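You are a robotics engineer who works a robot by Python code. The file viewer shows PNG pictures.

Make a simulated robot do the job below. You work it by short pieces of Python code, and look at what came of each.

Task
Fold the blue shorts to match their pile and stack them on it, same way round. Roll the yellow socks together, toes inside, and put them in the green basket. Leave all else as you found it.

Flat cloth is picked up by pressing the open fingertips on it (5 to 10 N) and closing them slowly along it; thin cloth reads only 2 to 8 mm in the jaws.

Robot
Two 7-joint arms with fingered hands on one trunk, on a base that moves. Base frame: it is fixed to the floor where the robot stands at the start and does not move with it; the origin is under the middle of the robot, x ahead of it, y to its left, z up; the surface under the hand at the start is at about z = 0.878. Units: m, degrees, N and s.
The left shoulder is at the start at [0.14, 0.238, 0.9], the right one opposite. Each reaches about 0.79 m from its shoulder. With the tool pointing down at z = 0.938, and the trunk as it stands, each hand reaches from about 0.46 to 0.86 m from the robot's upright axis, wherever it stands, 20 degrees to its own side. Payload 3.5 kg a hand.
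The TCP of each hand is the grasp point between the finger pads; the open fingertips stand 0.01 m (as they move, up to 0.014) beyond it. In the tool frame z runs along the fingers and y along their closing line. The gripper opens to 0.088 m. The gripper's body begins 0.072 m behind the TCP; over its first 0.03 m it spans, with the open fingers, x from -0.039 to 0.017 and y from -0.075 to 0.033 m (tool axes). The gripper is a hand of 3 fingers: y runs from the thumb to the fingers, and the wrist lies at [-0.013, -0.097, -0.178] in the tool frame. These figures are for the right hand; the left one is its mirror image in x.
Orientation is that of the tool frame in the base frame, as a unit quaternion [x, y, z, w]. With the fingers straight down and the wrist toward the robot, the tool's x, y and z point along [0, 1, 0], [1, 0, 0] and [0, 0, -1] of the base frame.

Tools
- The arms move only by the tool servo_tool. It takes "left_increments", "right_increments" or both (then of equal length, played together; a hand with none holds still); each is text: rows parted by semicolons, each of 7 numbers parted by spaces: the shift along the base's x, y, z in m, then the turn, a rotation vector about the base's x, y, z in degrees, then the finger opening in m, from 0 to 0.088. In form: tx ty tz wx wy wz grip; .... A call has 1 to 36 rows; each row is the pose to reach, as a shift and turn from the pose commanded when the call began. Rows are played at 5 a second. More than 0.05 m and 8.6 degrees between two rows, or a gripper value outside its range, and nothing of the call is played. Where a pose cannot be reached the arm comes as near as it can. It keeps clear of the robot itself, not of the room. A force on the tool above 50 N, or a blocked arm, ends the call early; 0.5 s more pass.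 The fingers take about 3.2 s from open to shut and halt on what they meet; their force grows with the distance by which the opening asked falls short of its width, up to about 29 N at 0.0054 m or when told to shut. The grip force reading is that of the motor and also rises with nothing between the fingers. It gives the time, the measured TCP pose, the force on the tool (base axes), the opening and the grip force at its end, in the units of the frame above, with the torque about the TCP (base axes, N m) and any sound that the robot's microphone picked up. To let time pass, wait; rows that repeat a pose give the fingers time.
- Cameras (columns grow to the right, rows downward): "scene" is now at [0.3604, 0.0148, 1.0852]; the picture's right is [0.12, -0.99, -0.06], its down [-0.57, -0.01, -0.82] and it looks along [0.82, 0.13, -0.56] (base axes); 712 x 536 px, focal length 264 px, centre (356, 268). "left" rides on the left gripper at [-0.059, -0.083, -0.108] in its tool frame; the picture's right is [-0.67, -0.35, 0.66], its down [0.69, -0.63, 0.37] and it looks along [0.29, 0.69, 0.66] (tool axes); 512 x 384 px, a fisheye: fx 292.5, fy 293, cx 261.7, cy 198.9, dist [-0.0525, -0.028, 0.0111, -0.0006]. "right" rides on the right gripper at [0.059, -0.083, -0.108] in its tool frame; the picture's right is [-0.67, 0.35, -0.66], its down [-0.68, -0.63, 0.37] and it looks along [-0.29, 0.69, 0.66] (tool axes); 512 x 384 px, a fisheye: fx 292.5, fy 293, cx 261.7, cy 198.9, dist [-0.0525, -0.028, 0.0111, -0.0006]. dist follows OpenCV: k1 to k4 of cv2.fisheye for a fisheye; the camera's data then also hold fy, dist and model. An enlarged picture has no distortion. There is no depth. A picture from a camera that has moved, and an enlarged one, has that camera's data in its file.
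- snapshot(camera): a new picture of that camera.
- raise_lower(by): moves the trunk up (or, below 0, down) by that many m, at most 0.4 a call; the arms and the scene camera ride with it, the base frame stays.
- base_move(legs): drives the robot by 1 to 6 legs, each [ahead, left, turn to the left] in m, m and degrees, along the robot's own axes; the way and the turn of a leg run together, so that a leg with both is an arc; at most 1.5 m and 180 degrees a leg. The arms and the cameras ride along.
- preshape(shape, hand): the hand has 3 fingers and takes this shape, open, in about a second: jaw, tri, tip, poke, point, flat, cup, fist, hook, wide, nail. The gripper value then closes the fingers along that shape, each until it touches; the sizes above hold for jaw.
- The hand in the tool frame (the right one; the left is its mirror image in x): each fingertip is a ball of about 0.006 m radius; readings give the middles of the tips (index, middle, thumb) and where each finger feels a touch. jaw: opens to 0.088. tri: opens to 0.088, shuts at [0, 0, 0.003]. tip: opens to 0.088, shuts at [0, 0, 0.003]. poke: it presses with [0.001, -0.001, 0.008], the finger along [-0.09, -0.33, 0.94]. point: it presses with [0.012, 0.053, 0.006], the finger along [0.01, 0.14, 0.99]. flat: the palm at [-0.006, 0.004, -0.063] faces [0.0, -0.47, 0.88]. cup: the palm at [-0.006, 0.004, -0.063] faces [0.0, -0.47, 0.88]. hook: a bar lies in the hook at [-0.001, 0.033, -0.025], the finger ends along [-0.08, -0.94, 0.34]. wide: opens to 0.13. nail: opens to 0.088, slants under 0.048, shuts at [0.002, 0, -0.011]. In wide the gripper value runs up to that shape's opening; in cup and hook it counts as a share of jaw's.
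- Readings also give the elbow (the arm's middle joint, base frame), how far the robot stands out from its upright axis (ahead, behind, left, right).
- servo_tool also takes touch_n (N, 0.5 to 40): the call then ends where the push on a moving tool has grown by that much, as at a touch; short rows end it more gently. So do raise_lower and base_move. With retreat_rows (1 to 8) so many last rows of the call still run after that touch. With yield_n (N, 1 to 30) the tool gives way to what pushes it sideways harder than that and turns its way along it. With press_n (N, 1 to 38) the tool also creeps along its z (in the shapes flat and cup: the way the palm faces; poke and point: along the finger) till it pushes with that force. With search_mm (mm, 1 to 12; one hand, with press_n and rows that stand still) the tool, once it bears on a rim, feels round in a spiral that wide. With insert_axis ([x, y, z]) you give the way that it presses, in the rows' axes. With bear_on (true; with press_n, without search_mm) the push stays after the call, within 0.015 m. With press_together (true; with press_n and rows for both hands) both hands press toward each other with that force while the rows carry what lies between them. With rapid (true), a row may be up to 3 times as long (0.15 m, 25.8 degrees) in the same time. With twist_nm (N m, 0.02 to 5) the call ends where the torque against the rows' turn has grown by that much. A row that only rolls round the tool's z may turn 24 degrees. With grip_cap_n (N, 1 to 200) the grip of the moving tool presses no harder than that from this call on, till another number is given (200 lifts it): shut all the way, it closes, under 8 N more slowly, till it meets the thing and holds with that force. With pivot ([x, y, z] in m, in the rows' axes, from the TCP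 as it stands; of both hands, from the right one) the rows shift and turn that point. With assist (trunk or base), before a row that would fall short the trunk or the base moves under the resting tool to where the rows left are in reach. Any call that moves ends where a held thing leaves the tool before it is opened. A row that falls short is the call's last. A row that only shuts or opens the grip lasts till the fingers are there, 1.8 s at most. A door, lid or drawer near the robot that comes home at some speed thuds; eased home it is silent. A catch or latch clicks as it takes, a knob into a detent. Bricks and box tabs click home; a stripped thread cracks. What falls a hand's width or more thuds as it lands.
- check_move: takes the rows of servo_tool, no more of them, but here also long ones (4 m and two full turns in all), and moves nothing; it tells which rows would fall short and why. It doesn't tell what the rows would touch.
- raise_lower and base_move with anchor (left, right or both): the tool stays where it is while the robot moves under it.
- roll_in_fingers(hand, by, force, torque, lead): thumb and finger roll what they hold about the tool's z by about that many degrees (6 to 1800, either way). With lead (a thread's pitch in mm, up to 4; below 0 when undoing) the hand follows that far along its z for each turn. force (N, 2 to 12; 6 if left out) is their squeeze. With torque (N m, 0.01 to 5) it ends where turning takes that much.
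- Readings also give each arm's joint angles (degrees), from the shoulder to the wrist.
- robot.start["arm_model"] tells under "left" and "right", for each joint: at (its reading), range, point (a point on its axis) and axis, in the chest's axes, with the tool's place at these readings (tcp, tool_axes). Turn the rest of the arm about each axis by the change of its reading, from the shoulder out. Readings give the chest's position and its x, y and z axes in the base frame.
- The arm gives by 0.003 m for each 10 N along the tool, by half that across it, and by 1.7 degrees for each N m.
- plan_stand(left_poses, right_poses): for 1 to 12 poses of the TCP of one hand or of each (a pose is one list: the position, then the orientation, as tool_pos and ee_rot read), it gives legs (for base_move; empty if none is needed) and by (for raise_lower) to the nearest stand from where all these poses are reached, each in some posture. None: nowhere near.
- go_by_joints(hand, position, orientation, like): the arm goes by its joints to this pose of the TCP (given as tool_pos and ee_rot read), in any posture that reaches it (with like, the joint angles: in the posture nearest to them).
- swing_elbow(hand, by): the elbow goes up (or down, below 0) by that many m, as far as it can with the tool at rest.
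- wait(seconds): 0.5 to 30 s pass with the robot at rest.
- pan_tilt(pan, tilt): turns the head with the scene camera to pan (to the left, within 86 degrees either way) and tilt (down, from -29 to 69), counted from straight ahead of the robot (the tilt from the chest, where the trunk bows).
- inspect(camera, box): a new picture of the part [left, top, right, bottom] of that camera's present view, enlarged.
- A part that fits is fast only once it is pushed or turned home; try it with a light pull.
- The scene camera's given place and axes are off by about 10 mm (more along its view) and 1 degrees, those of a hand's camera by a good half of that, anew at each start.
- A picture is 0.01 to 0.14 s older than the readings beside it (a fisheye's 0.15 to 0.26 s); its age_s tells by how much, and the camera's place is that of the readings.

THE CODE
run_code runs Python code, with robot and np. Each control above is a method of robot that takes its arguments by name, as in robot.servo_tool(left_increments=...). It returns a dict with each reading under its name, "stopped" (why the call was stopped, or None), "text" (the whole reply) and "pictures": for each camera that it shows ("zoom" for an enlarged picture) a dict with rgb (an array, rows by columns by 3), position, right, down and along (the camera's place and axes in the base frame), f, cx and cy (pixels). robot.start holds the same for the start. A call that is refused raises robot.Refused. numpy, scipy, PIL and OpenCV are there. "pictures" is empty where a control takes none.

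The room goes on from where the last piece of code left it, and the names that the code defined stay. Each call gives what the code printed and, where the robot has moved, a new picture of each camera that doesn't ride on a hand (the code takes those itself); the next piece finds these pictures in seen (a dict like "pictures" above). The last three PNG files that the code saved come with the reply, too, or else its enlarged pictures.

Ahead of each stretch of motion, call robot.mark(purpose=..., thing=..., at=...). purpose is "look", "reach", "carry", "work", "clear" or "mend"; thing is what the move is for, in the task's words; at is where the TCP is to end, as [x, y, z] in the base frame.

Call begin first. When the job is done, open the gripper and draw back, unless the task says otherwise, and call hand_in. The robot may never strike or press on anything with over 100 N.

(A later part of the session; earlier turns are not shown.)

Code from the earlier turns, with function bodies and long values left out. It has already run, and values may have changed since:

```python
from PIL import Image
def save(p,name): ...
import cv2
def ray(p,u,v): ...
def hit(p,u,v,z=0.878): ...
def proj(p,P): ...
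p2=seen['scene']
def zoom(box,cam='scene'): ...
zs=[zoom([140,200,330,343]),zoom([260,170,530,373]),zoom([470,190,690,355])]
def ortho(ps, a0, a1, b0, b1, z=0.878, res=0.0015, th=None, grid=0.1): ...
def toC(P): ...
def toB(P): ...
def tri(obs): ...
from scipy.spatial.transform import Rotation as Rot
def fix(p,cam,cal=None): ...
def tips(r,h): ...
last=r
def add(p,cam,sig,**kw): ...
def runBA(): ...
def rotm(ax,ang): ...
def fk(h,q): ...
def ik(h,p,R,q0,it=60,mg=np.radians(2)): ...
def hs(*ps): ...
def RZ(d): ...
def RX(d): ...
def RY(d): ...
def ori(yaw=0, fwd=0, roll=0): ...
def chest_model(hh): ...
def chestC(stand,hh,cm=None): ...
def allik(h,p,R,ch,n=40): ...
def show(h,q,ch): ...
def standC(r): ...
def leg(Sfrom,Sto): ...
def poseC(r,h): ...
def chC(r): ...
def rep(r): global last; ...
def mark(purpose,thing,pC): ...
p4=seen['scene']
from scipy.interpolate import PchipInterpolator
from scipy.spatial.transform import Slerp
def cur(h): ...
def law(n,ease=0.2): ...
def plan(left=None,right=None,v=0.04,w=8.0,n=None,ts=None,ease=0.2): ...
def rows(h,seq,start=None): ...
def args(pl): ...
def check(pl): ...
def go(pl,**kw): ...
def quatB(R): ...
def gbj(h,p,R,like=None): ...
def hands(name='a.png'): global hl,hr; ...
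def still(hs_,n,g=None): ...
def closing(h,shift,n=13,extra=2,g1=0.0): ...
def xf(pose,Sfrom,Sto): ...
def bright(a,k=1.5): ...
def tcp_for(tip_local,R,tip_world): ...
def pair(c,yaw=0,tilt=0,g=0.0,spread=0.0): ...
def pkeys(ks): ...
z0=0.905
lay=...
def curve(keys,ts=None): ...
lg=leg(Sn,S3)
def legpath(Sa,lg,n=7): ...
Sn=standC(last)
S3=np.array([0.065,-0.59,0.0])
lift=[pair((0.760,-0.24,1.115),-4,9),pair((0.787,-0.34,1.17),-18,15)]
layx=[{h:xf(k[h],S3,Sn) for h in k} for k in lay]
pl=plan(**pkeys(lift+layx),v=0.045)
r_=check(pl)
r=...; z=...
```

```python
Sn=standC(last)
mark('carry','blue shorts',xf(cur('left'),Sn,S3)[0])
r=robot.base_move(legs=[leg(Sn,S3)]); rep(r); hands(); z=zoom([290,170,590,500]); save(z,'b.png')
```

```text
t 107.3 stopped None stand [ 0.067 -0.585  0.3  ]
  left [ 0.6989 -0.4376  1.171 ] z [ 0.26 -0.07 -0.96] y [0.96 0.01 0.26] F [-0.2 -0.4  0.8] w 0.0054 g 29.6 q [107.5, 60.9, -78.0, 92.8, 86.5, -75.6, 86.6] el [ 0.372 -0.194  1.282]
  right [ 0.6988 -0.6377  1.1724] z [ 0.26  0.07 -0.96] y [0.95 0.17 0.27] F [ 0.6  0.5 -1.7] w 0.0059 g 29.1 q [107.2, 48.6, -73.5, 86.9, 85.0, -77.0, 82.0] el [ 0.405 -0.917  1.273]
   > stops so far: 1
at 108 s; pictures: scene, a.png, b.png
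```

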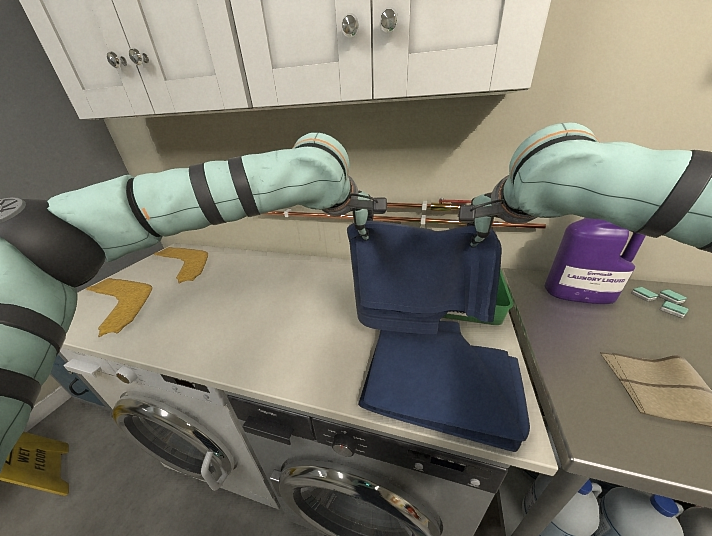

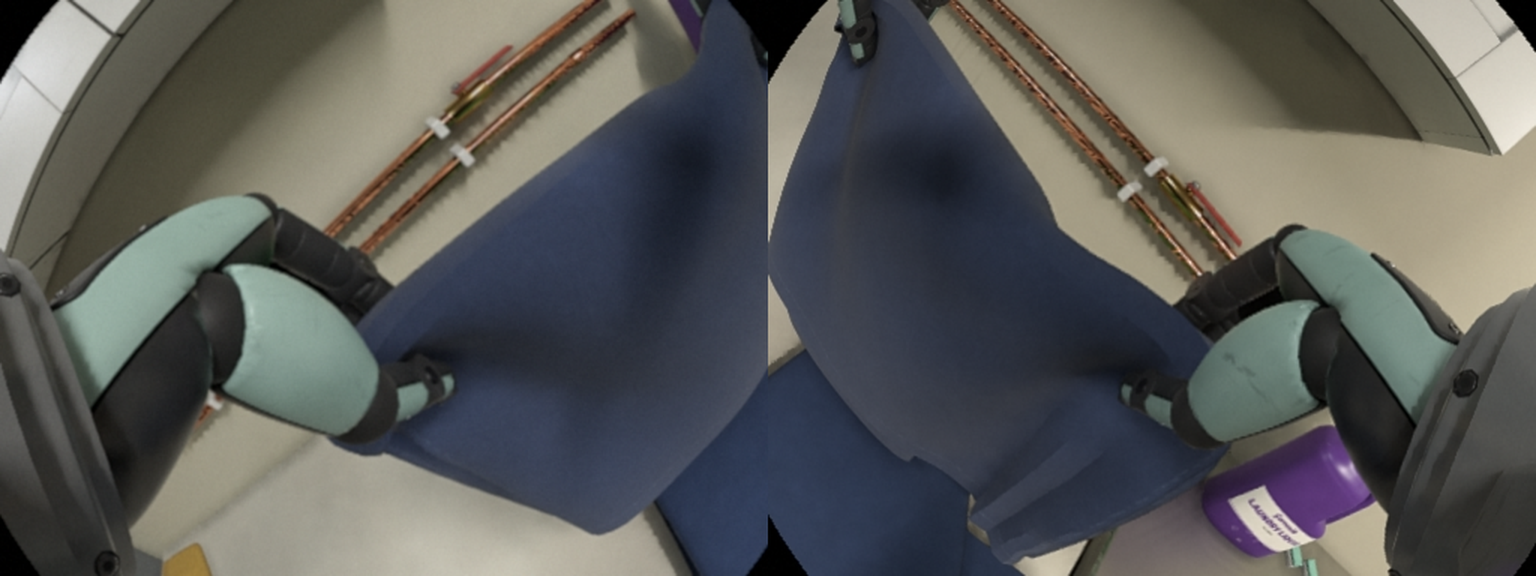

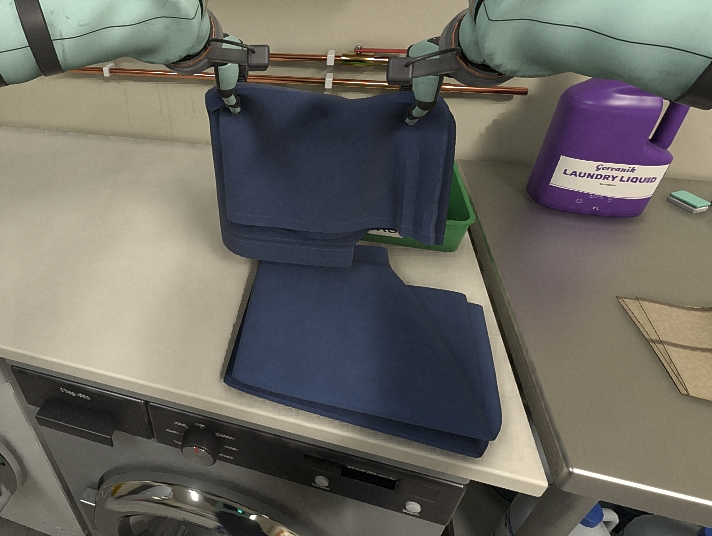

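```python
Z=fix(z,'scene'); HL,HR=fix(hl,'left'),fix(hr,'right')
X,e=tri([(Z,351,266),(HR,(911-768)/1.5,460/1.5)]); print('waist R',toC(X),e)
X,e=tri([(Z,228,223),(HL,604/1.5,533/1.5)]); print('hem L',toC(X),e)
for zz in (0.935,0.945,0.955): print(zz,'waist L',toC(hit(Z,228,252,zz)),'mid',toC(hit(Z,290,264,zz)),'R',toC(hit(Z,351,266,zz)))
for n,uv in dict(tBR=(388,248),tFL=(232,378),tFR=(497,439),hemR=(466,294)).items(): print(n,toC(hit(Z,*uv,0.905)))
print('counter corner',toC(hit(Z,548,482,0.878)))
def hit_a(p,u,v,a):
    o=toC(p['position']); d=toC(ray(p,u,v)); return o+d*(a-o[0])/d[0]
print('top left edge',hit_a(Z,206,100,0.695),'thumbs',hit_a(Z,236,111,0.693),hit_a(Z,411,121,0.693))
```

```text
waist R [ 0.7186 -0.5999  0.9216] [0.0008361180359790664, 0.0008361180359789719]
hem L [ 0.6675 -0.4334  1.0142] [0.0022754647063744993, 0.0022754647063746593]
0.935 waist L [ 0.695  -0.4207  0.935 ] mid [ 0.6901 -0.5139  0.935 ] R [ 0.7047 -0.5979  0.935 ]
0.945 waist L [ 0.6847 -0.4238  0.945 ] mid [ 0.6799 -0.5149  0.945 ] R [ 0.6942 -0.597   0.945 ]
0.955 waist L [ 0.6744 -0.4268  0.955 ] mid [ 0.6697 -0.5159  0.955 ] R [ 0.6836 -0.5961  0.955 ]
tBR [ 0.7886 -0.656   0.905 ]
tFL [ 0.5215 -0.469   0.905 ]
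tFR [ 0.5215 -0.7451  0.905 ]
hemR [ 0.7157 -0.7533  0.905 ]
counter corner [ 0.5063 -0.7928  0.878 ]
top left edge [ 0.695  -0.403   1.1792] thumbs [ 0.693  -0.4407  1.1681] [ 0.693  -0.6367  1.1703]
at 108 s; pictures: none, as the robot has not moved
```

```python
bc=-0.5955
st1=[pair((0.765,bc+0.004,z0+0.262),0,15),pair((0.782,bc,z0+0.237),0,15),pair((0.745,bc,z0+0.216),0,19),pair((0.688,bc,z0+0.170),0,32)]
pl=plan(**pkeys(st1),v=0.02,w=3.5); r_=check(pl)
if 'every row' in r_['text']:
    mark('carry','blue shorts (onto their pile)',st1[-1]['left'][0])
    r=go(pl); hands(); z=zoom([320,220,590,480]); save(z,'b.png')
```

```text
17 rows: every row is in reach
left fingertips at the last pose, as now bent (base frame): [[0.781, -0.361, 1.078], [0.777, -0.347, 1.077], [0.764, -0.361, 1.071]]
right fingertips at the last pose, as now bent (base frame): [[0.815, -0.545, 1.078], [0.819, -0.559, 1.079], [0.802, -0.553, 1.073]]
t 112.9 stopped None stand [ 0.067 -0.585  0.3  ]
  left [ 0.6875 -0.4951  1.0746] z [ 0.53 -0.06 -0.84] y [ 0.85 -0.    0.53] F [ 0.1 -2.9  2.5] w 0.0054 g 29.4 q [95.4, 53.5, -82.4, 107.6, 47.2, -80.2, 118.4] el [ 0.399 -0.208  1.218]
  right [ 0.6877 -0.6947  1.0757] z [ 0.53  0.07 -0.84] y [0.83 0.16 0.54] F [-0.2  0.5 -0.5] w 0.0059 g 29.2 q [85.9, 58.9, -72.0, 109.5, 43.3, -70.4, 99.4] el [ 0.383 -0.992  1.189]
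   > left joints allow a turn about the tool's z of: [350.0, -50.0]
   > right joints allow a turn about the tool's z of: [110.0, -40.0]
   > stops so far: 1
at 114 s; pictures: scene, a.png, b.png
```

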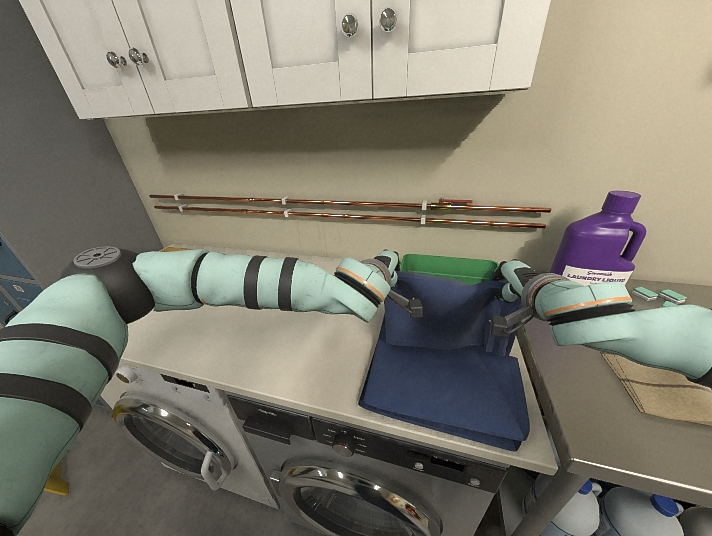

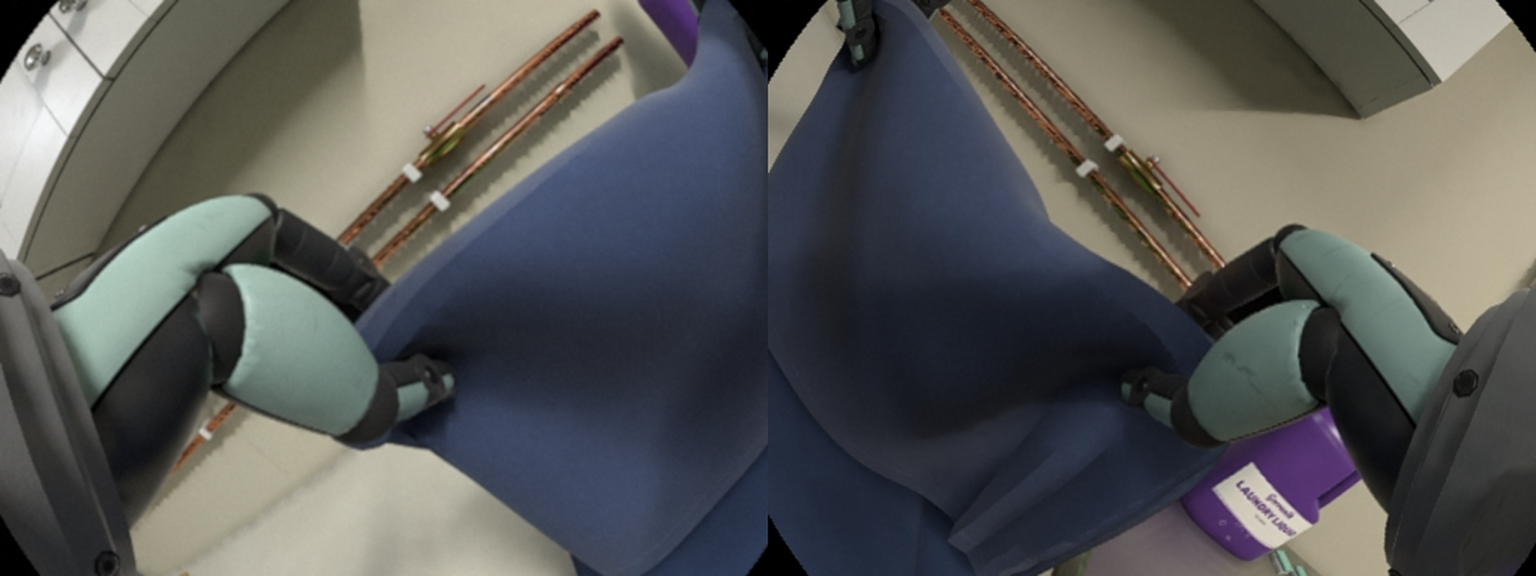

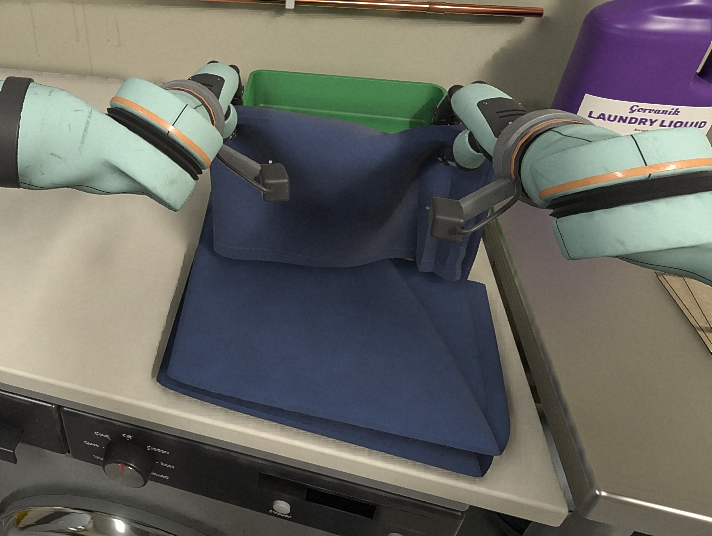

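```python
Z=fix(z,'scene'); HL,HR=fix(hl,'left'),fix(hr,'right')
X,e=tri([(Z,215,251),(HL,618/1.5,572/1.5)]); print('hem L',toC(X),e)
X,e=tri([(Z,419,268),(HR,(948-768)/1.5,540/1.5)]); print('hem R',toC(X),e)
for zz in (0.91,0.92): print(zz,[toC(hit(Z,*uv,zz)) for uv in [(215,251),(270,261),(330,267),(390,258),(419,268),(462,281)]])
z5=zoom([365,270,525,390]); save(z5,'b.png')
```

```text
hem L [ 0.6748 -0.4892  0.9126] [0.002296916816372484, 0.0022969168163724176]
hem R [ 0.6779 -0.6985  0.9344] [0.0009334825557727807, 0.0009334825557728263]
0.91 [array([ 0.6784, -0.4866,  0.91  ]), array([ 0.6772, -0.5487,  0.91  ]), array([ 0.6829, -0.6129,  0.91  ]), array([ 0.7106, -0.6767,  0.91  ]), array([ 0.7024, -0.7052,  0.91  ]), array([ 0.6936, -0.7457,  0.91  ])]
0.92 [array([ 0.669 , -0.4881,  0.92  ]), array([ 0.6678, -0.5489,  0.92  ]), array([ 0.6734, -0.6118,  0.92  ]), array([ 0.7005, -0.6742,  0.92  ]), array([ 0.6925, -0.7021,  0.92  ]), array([ 0.6839, -0.7417,  0.92  ])]
at 114 s; pictures: b.png
```

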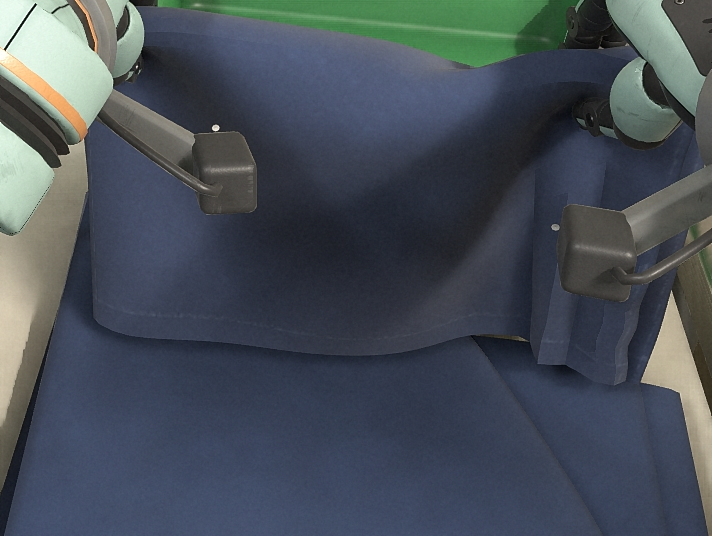

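```python
st2=[pair((0.682,bc,z0+0.154),0,37),pair((0.645,bc,z0+0.133),0,39),pair((0.603,bc,z0+0.090),0,44)]
st3=[pair((0.566,bc,z0+0.048),0,50),pair((0.550,bc,z0+0.024),0,54)]
r_=check(plan(**pkeys(st2+st3+[pair((0.47,bc,z0+0.04),0,54,0.035)]),v=0.02,w=3.5))
if 'every row' in r_['text']:
    mark('carry','blue shorts (onto their pile)',st3[-1]['left'][0])
    r=go(plan(**pkeys(st2),v=0.018,w=3.5)); hands(); z=zoom([320,250,590,500]); save(z,'b.png')
```

```text
33 rows: every row is in reach
left fingertips at the last pose, as now bent (base frame): [[0.566, -0.402, 0.952], [0.562, -0.389, 0.951], [0.553, -0.401, 0.939]]
right fingertips at the last pose, as now bent (base frame): [[0.599, -0.587, 0.952], [0.602, -0.599, 0.953], [0.59, -0.594, 0.941]]
t 116.5 stopped None stand [ 0.067 -0.585  0.3  ]
  left [ 0.6035 -0.4955  0.9942] z [ 0.7  -0.07 -0.72] y [0.72 0.   0.7 ] F [-0.6 -0.7  2.7] w 0.0054 g 28.8 q [78.8, 50.8, -87.5, 124.5, 24.3, -105.3, 140.7] el [ 0.392 -0.196  1.135]
  right [ 0.6021 -0.6955  0.9957] z [ 0.7   0.07 -0.71] y [0.69 0.18 0.7 ] F [ 1.1  1.3 -0.7] w 0.0057 g 28.4 q [66.3, 58.1, -75.1, 127.5, 12.4, -87.6, 117.3] el [ 0.355 -1.015  1.106]
   > left joints allow a turn about the tool's z of: [240.0, -90.0]
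   > right joints allow a turn about the tool's z of: [100.0, -240.0]
   > stops so far: 1
at 117 s; pictures: scene, a.png, b.png
```

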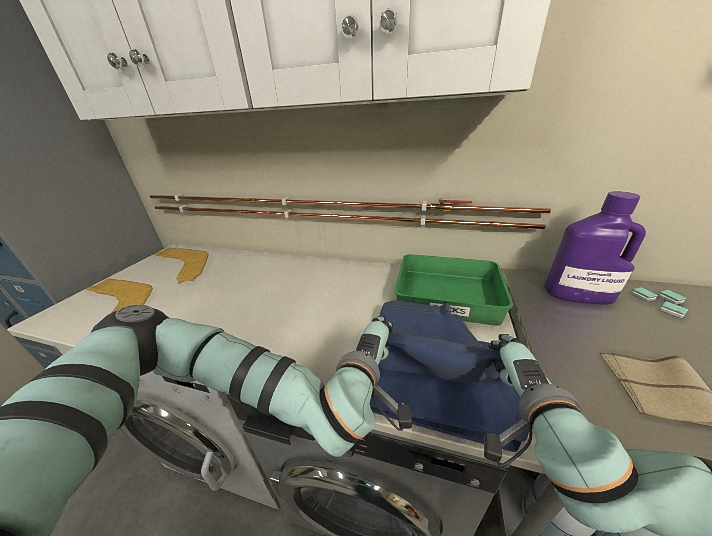

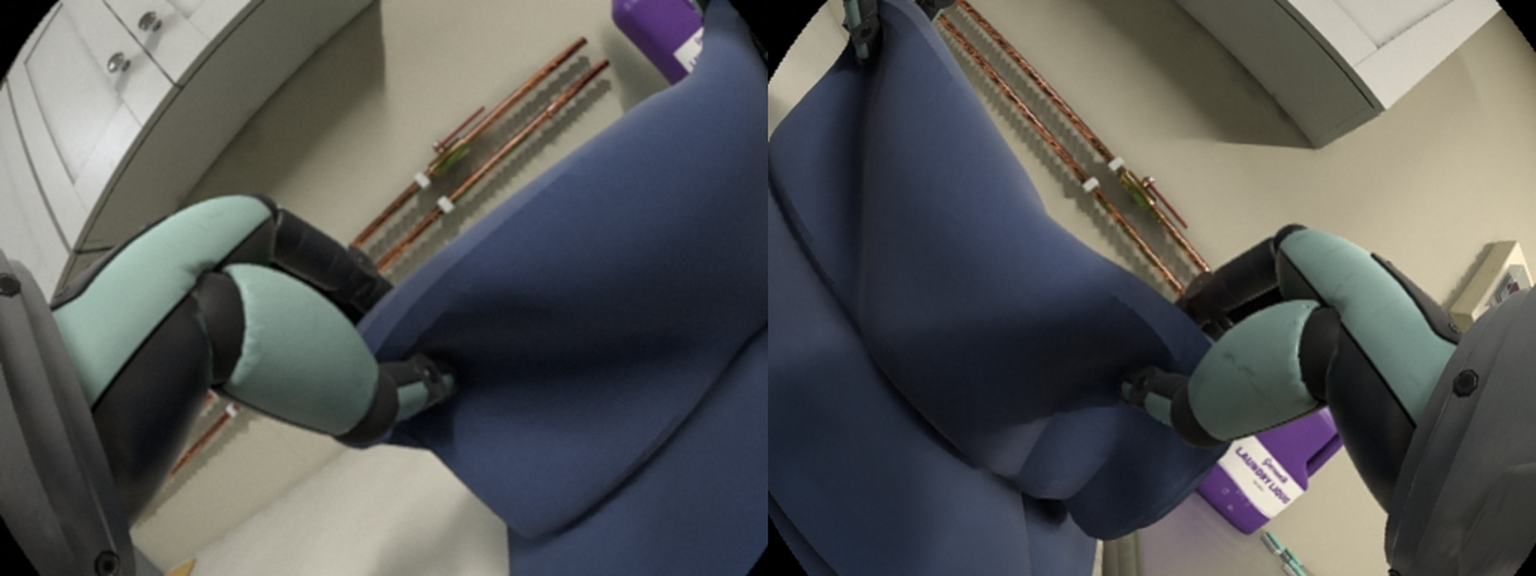

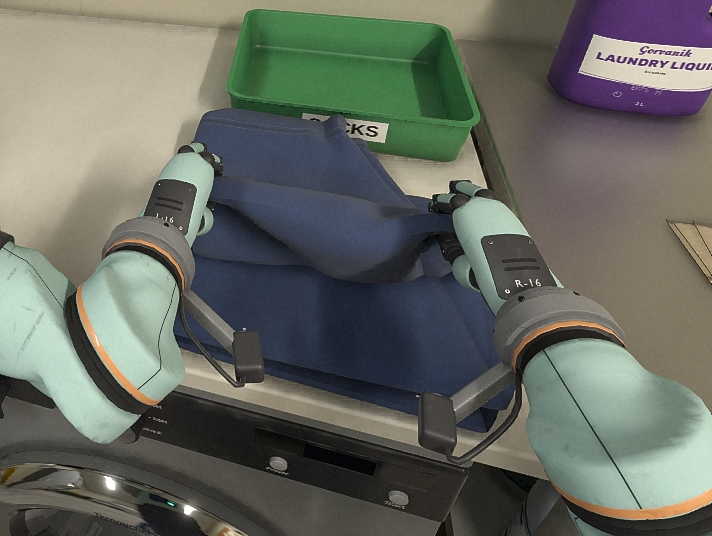

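```python
Z=fix(z,'scene')
print([toC(hit(Z,*uv,zz)) for uv,zz in [((207,112),0.93),((270,114),0.915),((325,121),0.915),((340,116),0.935)]])
st3=[pair((0.566,bc,z0+0.050),0,50,spread=0.003),pair((0.548,bc,z0+0.026),0,54,spread=0.004)]
mark('carry','blue shorts (onto their pile)',st3[-1]['left'][0])
r=go(plan(**pkeys(st3),v=0.016,w=3.5)); hands(); z=zoom([320,250,590,500]); save(z,'b.png')
```

```text
[array([ 0.8028, -0.4622,  0.93  ]), array([ 0.8342, -0.5398,  0.915 ]), array([ 0.8339, -0.6086,  0.915 ]), array([ 0.8219, -0.6241,  0.935 ])]
t 118.6 stopped None stand [ 0.067 -0.585  0.3  ]
  left [ 0.5476 -0.4921  0.9313] z [ 0.81 -0.07 -0.58] y [0.58 0.   0.81] F [-1.  -5.3  4.3] w 0.0054 g 29.4 q [64.8, 45.3, -95.2, 124.4, 3.5, -119.6, 150.2] el [ 0.37  -0.199  1.056]
  right [ 0.547  -0.6987  0.9318] z [ 0.81  0.07 -0.59] y [0.57 0.17 0.8 ] F [ 0.3  3.5 -0.6] w 0.0057 g 28.9 q [52.6, 53.3, -83.3, 127.6, -13.4, -97.5, 126.5] el [ 0.326 -1.015  1.037]
   > left joints allow a turn about the tool's z of: [140.0, -90.0]
   > right joints allow a turn about the tool's z of: [100.0, -130.0]
   > stops so far: 1
at 119 s; pictures: scene, a.png, b.png
```

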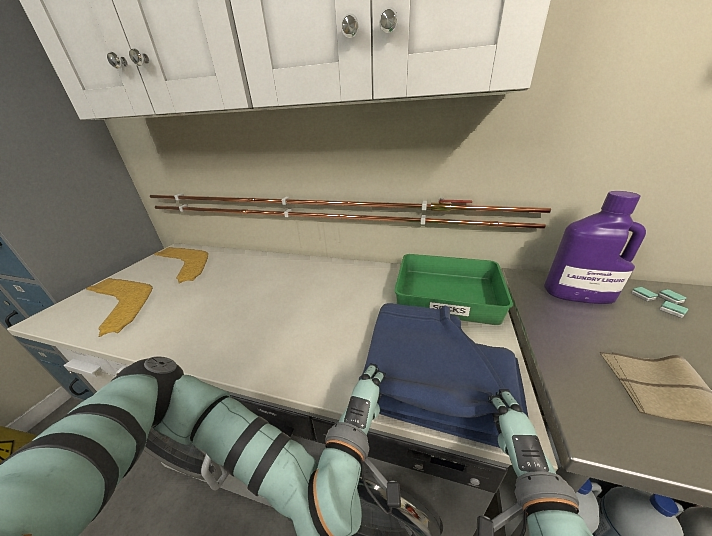

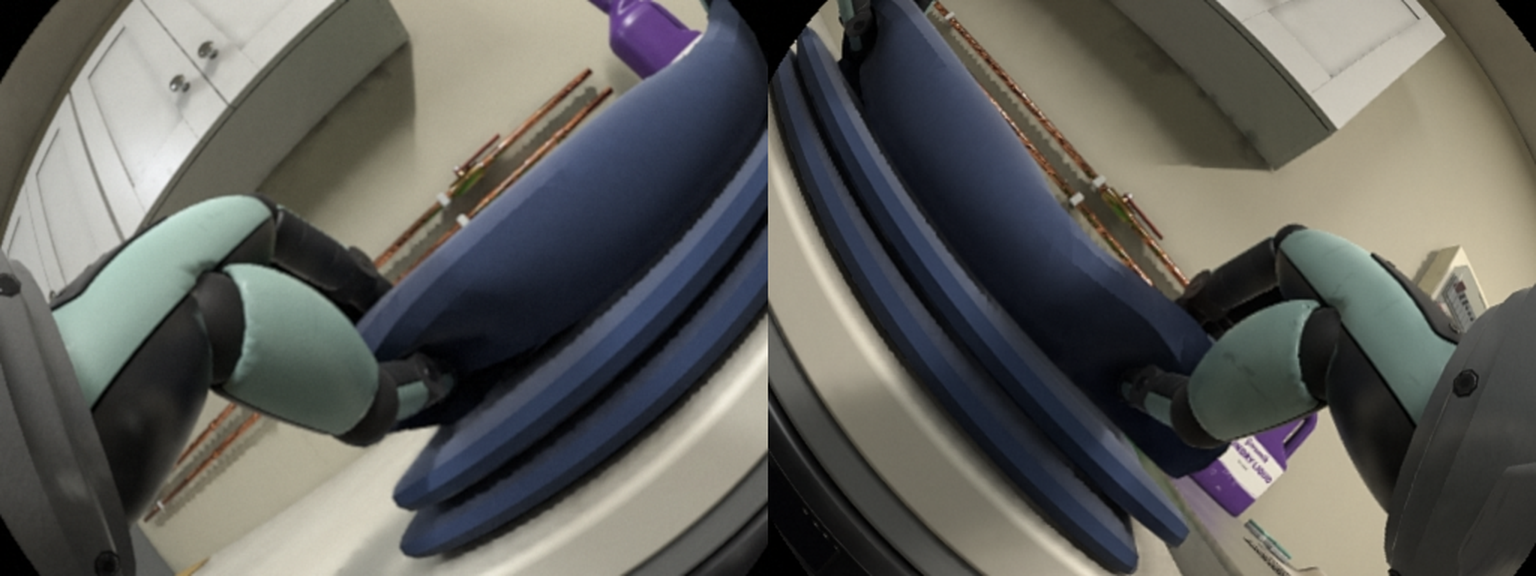

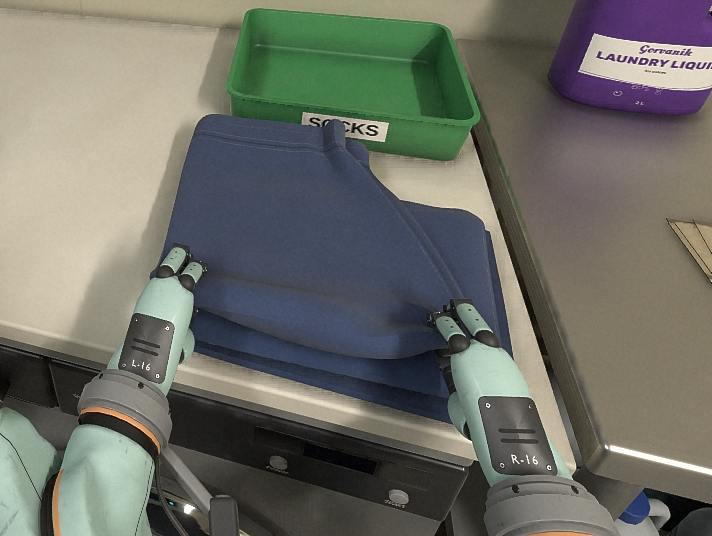

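```python
Z=fix(z,'scene')
PILE=np.array([(0.787,-0.460),(0.788,-0.654),(0.745,-0.657),(0.716,-0.678),(0.716,-0.752),(0.52,-0.745),(0.519,-0.470),(0.787,-0.460)])
def pilemap(ps,zz):
    im=bright(ortho(ps,0.46,0.88,-0.84,-0.40,z=zz,res=0.0006,grid=0.05))
    pts=np.stack([(-0.40-PILE[:,1])/0.0006,(0.88-PILE[:,0])/0.0006],1).round().astype(np.int32); cv2.polylines(im,[pts],False,(255,255,0),1); return im
Image.fromarray(np.hstack([pilemap([Z],0.915),pilemap([Z],0.935)])).save('a.png')
print(toC(tips(last,'left')),toC(tips(last,'right')))
```

```text
[[ 0.5574 -0.4986  0.9386]
 [ 0.5574 -0.4843  0.9376]
 [ 0.5456 -0.4952  0.9268]] [[ 0.5553 -0.6918  0.9368]
 [ 0.5576 -0.7046  0.9393]
 [ 0.5439 -0.697   0.9284]]
at 119 s; pictures: a.png
```

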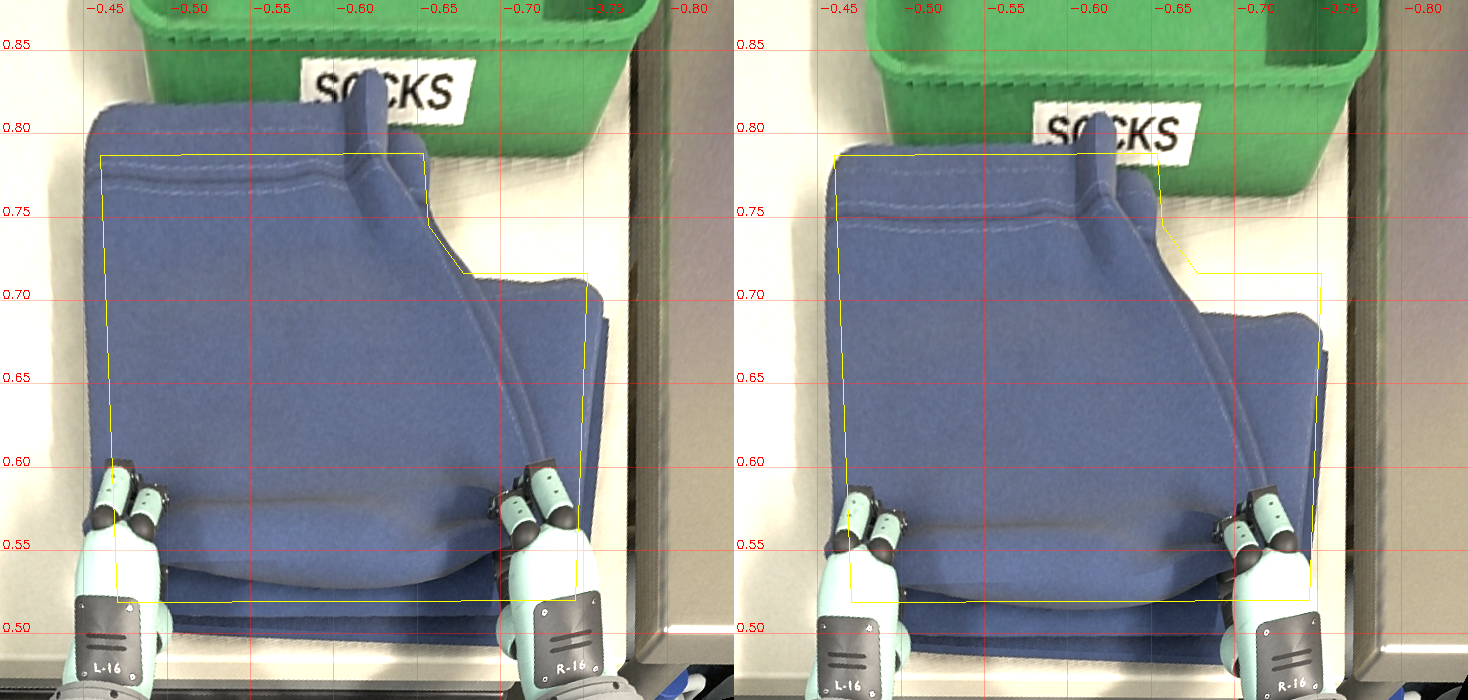

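```python
rel=[pair((0.545,bc-0.004,z0+0.026),0,54,0.004,spread=0.003),pair((0.544,bc-0.004,z0+0.030),0,54,0.036,spread=0.003),pair((0.505,bc-0.004,z0+0.032),0,54,0.045,spread=0.005),pair((0.465,bc-0.004,z0+0.045),0,52,0.05,spread=0.012)]
pl=plan(**pkeys(rel),n=17,ts=[0,0.08,0.5,0.78,1],ease=0.05); r_=check(pl)
if 'every row' in r_['text']:
    mark('clear','blue shorts',rel[-1]['left'][0])
    r=go(pl); hands(); z=zoom([320,250,590,500]); save(z,'b.png')
```

```text
17 rows: every row is in reach
left fingertips at the last pose, as now bent (base frame): [[0.56, -0.395, 0.956], [0.557, -0.381, 0.956], [0.547, -0.394, 0.945]]
right fingertips at the last pose, as now bent (base frame): [[0.599, -0.603, 0.956], [0.603, -0.616, 0.957], [0.588, -0.611, 0.947]]
t 123.6 stopped None stand [ 0.067 -0.585  0.3  ]
  left [ 0.4663 -0.4871  0.9494] z [ 0.79 -0.07 -0.61] y [0.61 0.   0.79] F [ 0.  -0.5  1.1] w 0.0489 g 0.0 q [53.6, 44.9, -91.5, 139.4, 2.6, -133.1, 144.0] el [ 0.336 -0.186  1.013]
  right [ 0.4656 -0.7125  0.9506] z [ 0.79  0.08 -0.61] y [0.59 0.17 0.79] F [ 0.2 -0.4 -0.5] w 0.0489 g 0.1 q [45.7, 57.6, -85.5, 143.9, -14.2, -108.1, 124.1] el [ 0.293 -1.038  1.029]
   > left joints allow a turn about the tool's z of: [50.0, -80.0]
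   > right joints allow a turn about the tool's z of: [100.0, 0.0]
   > stops so far: 1
at 124 s; pictures: scene, a.png, b.png
```

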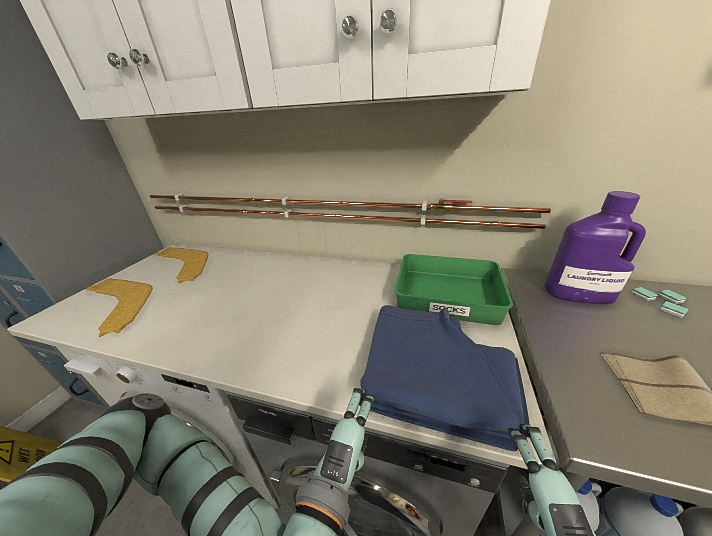

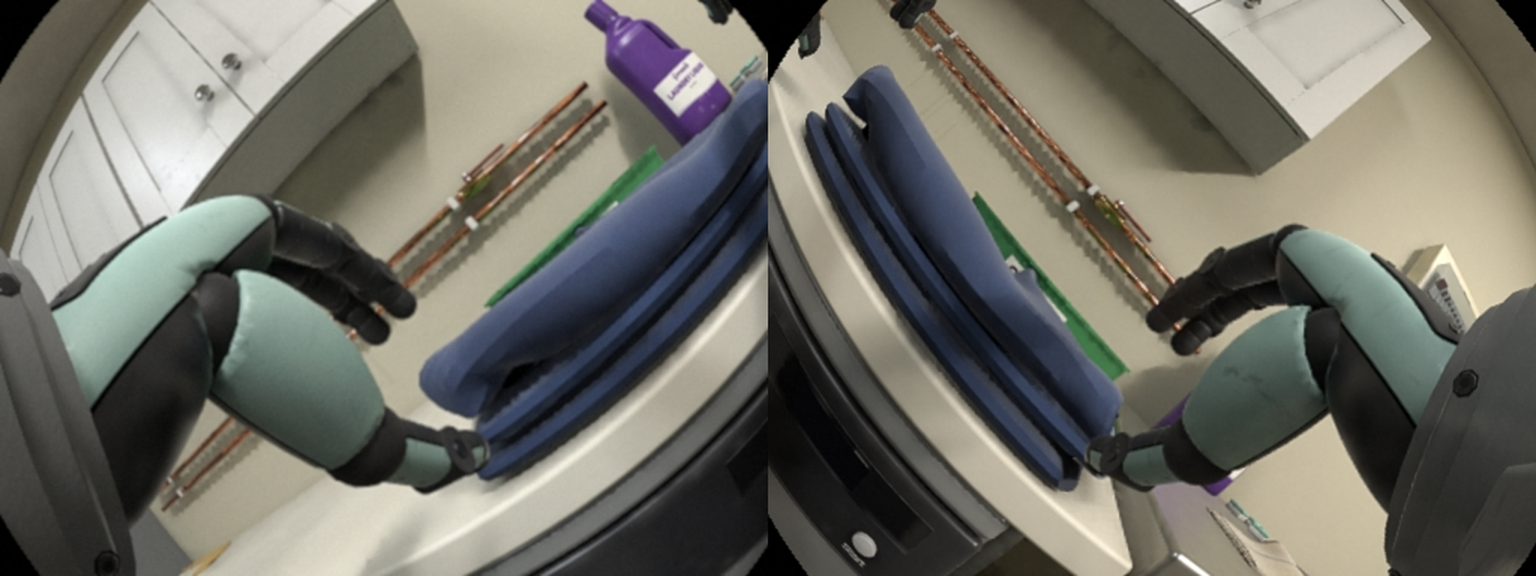

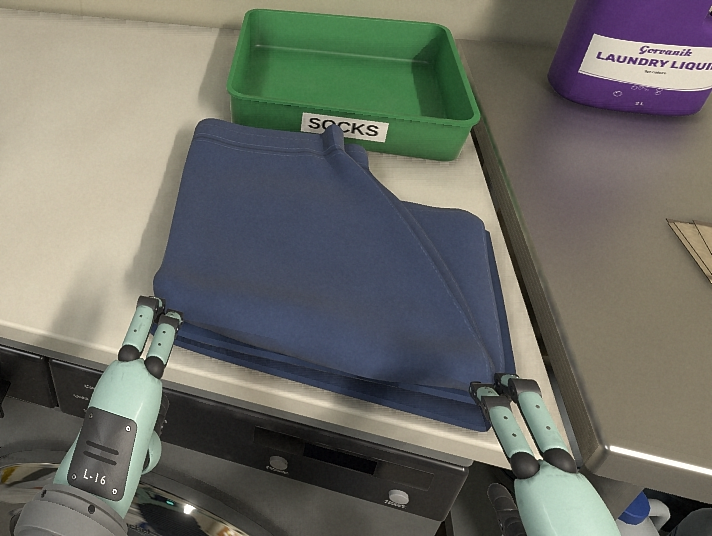

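```python
Z=fix(z,'scene'); HL,HR=fix(hl,'left'),fix(hr,'right')
Image.fromarray(np.hstack([pilemap([Z],0.915),pilemap([Z],0.93)])).save('a.png')
z4=zoom([410,285,490,345]); zr=zoom([140,150,210,220],'right'); zl=zoom([260,90,512,330],'left')
Image.fromarray(bright(np.array(hs(z4,zr,zl)),1.6)).save('b.png')
```

```text
at 124 s; pictures: a.png, b.png
```

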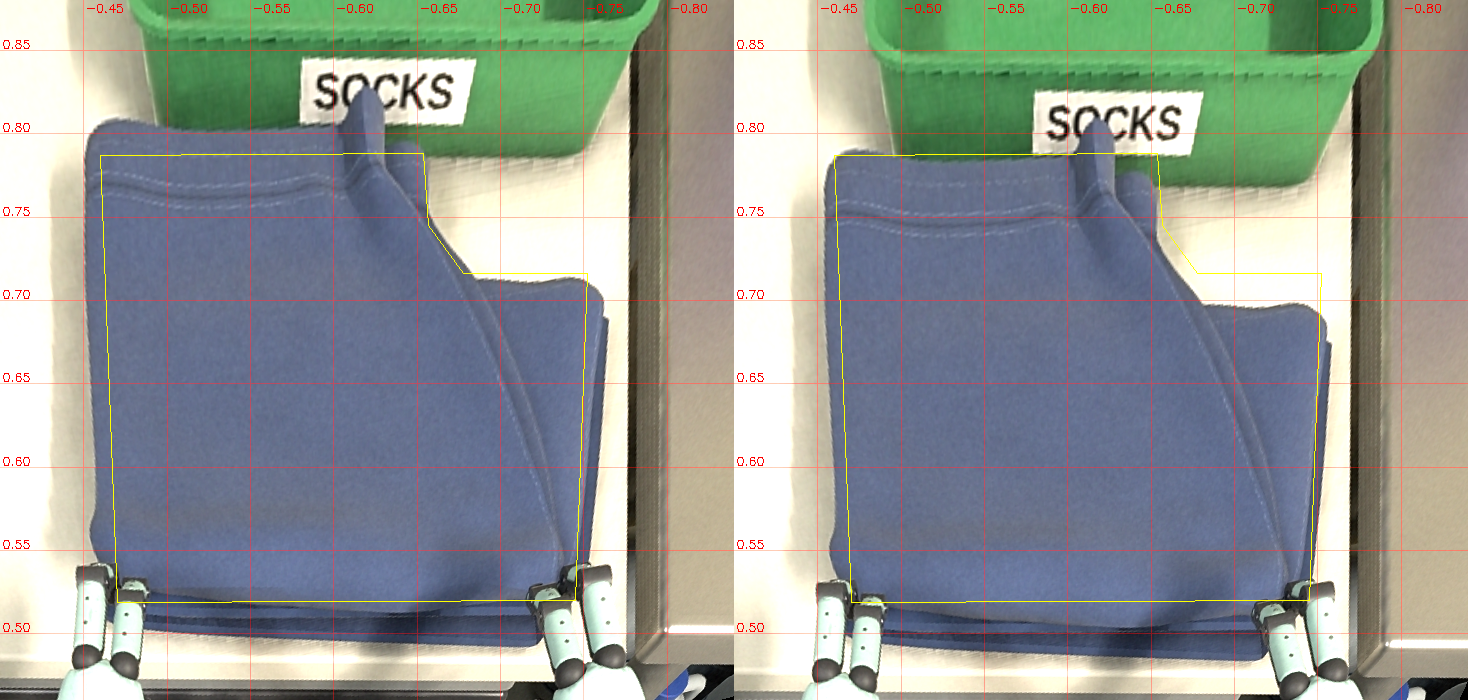

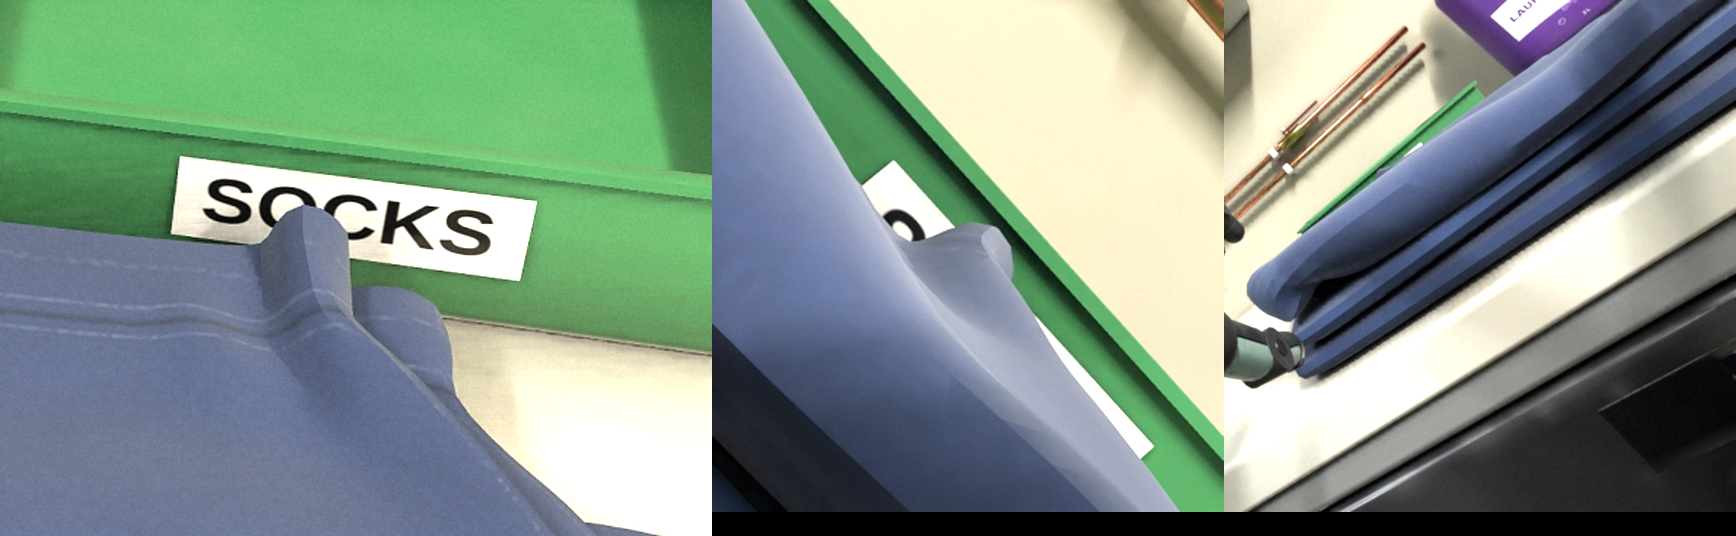

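```python
p10=seen['scene']; P10=fix(p10,'scene'); P2=fix(p2,'scene')
def vline(p,uv):  # horizontal ray of a point on a vertical edge
    return toC(p['position'])[:2],toC(ray(p,*uv))[:2]
def cross2(l1,l2):
    t=np.linalg.solve(np.stack([l1[1],-l2[1]],1),l2[0]-l1[0]); return l1[0]+t[0]*l1[1]
print('locker edge',cross2(vline(P2,(0,168)),vline(P10,(0,233))),cross2(vline(P2,(130,316)),vline(P10,(55,303))))
print('locker/wall corner',hit_a(P2,196,232,1.10),hit_a(P2,80,0,1.10),hit_a(P10,163,246,1.10))
X,e=tri([(fix(z4,'scene'),305,208),(fix(zr,'right'),273,226)]); print('waist loop top',toC(X),e)
Image.fromarray(np.hstack([ortho([fix(zs[0],'scene')],0.5,1.12,0.2,0.66,z=0.883,res=0.0007,grid=0.05),ortho([fix(p4,'scene')],0.5,1.12,0.2,0.66,z=0.883,res=0.0007,grid=0.05)])).save('a.png')
Sn=standC(last); S4=np.array([0.185,0.41,-10.0]); lg=leg(Sn,S4); print(lg)
for S in legpath(Sn,lg,9): print(S.round(3),'corners',(S[:2]+RZ(S[2])[:2,:2]@[0.235,0.19]).round(3),(S[:2]+RZ(S[2])[:2,:2]@[0.235,-0.19]).round(3))
```

```text
locker edge [0.6629 0.7099] [0.6675 0.7274]
locker/wall corner [1.1    0.6957 0.8345] [1.1    0.696  1.5452] [1.1    0.6909 0.8641]
waist loop top [ 0.796  -0.6132  0.9385] [0.0018125040035550039, 0.0018125040035550301]
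[0.0333, 1.0025, -10.3]
[ 0.067 -0.585  0.3  ] corners [ 0.301 -0.394] [ 0.303 -0.774]
[ 0.072 -0.459 -0.988] corners [ 0.31  -0.274] [ 0.304 -0.653]
[ 0.08  -0.334 -2.275] corners [ 0.322 -0.154] [ 0.307 -0.534]
[ 0.09  -0.209 -3.563] corners [ 0.337 -0.034] [ 0.313 -0.414]
[ 0.104 -0.085 -4.85 ] corners [0.354 0.085] [ 0.322 -0.294]
[ 0.12   0.04  -6.138] corners [0.374 0.203] [ 0.333 -0.174]
[ 0.139  0.164 -7.425] corners [0.396 0.322] [ 0.347 -0.055]
[ 0.161  0.287 -8.713] corners [0.422 0.439] [0.364 0.064]
[  0.185   0.41  -10.   ] corners [0.449 0.556] [0.383 0.182]
at 124 s; pictures: a.png
```

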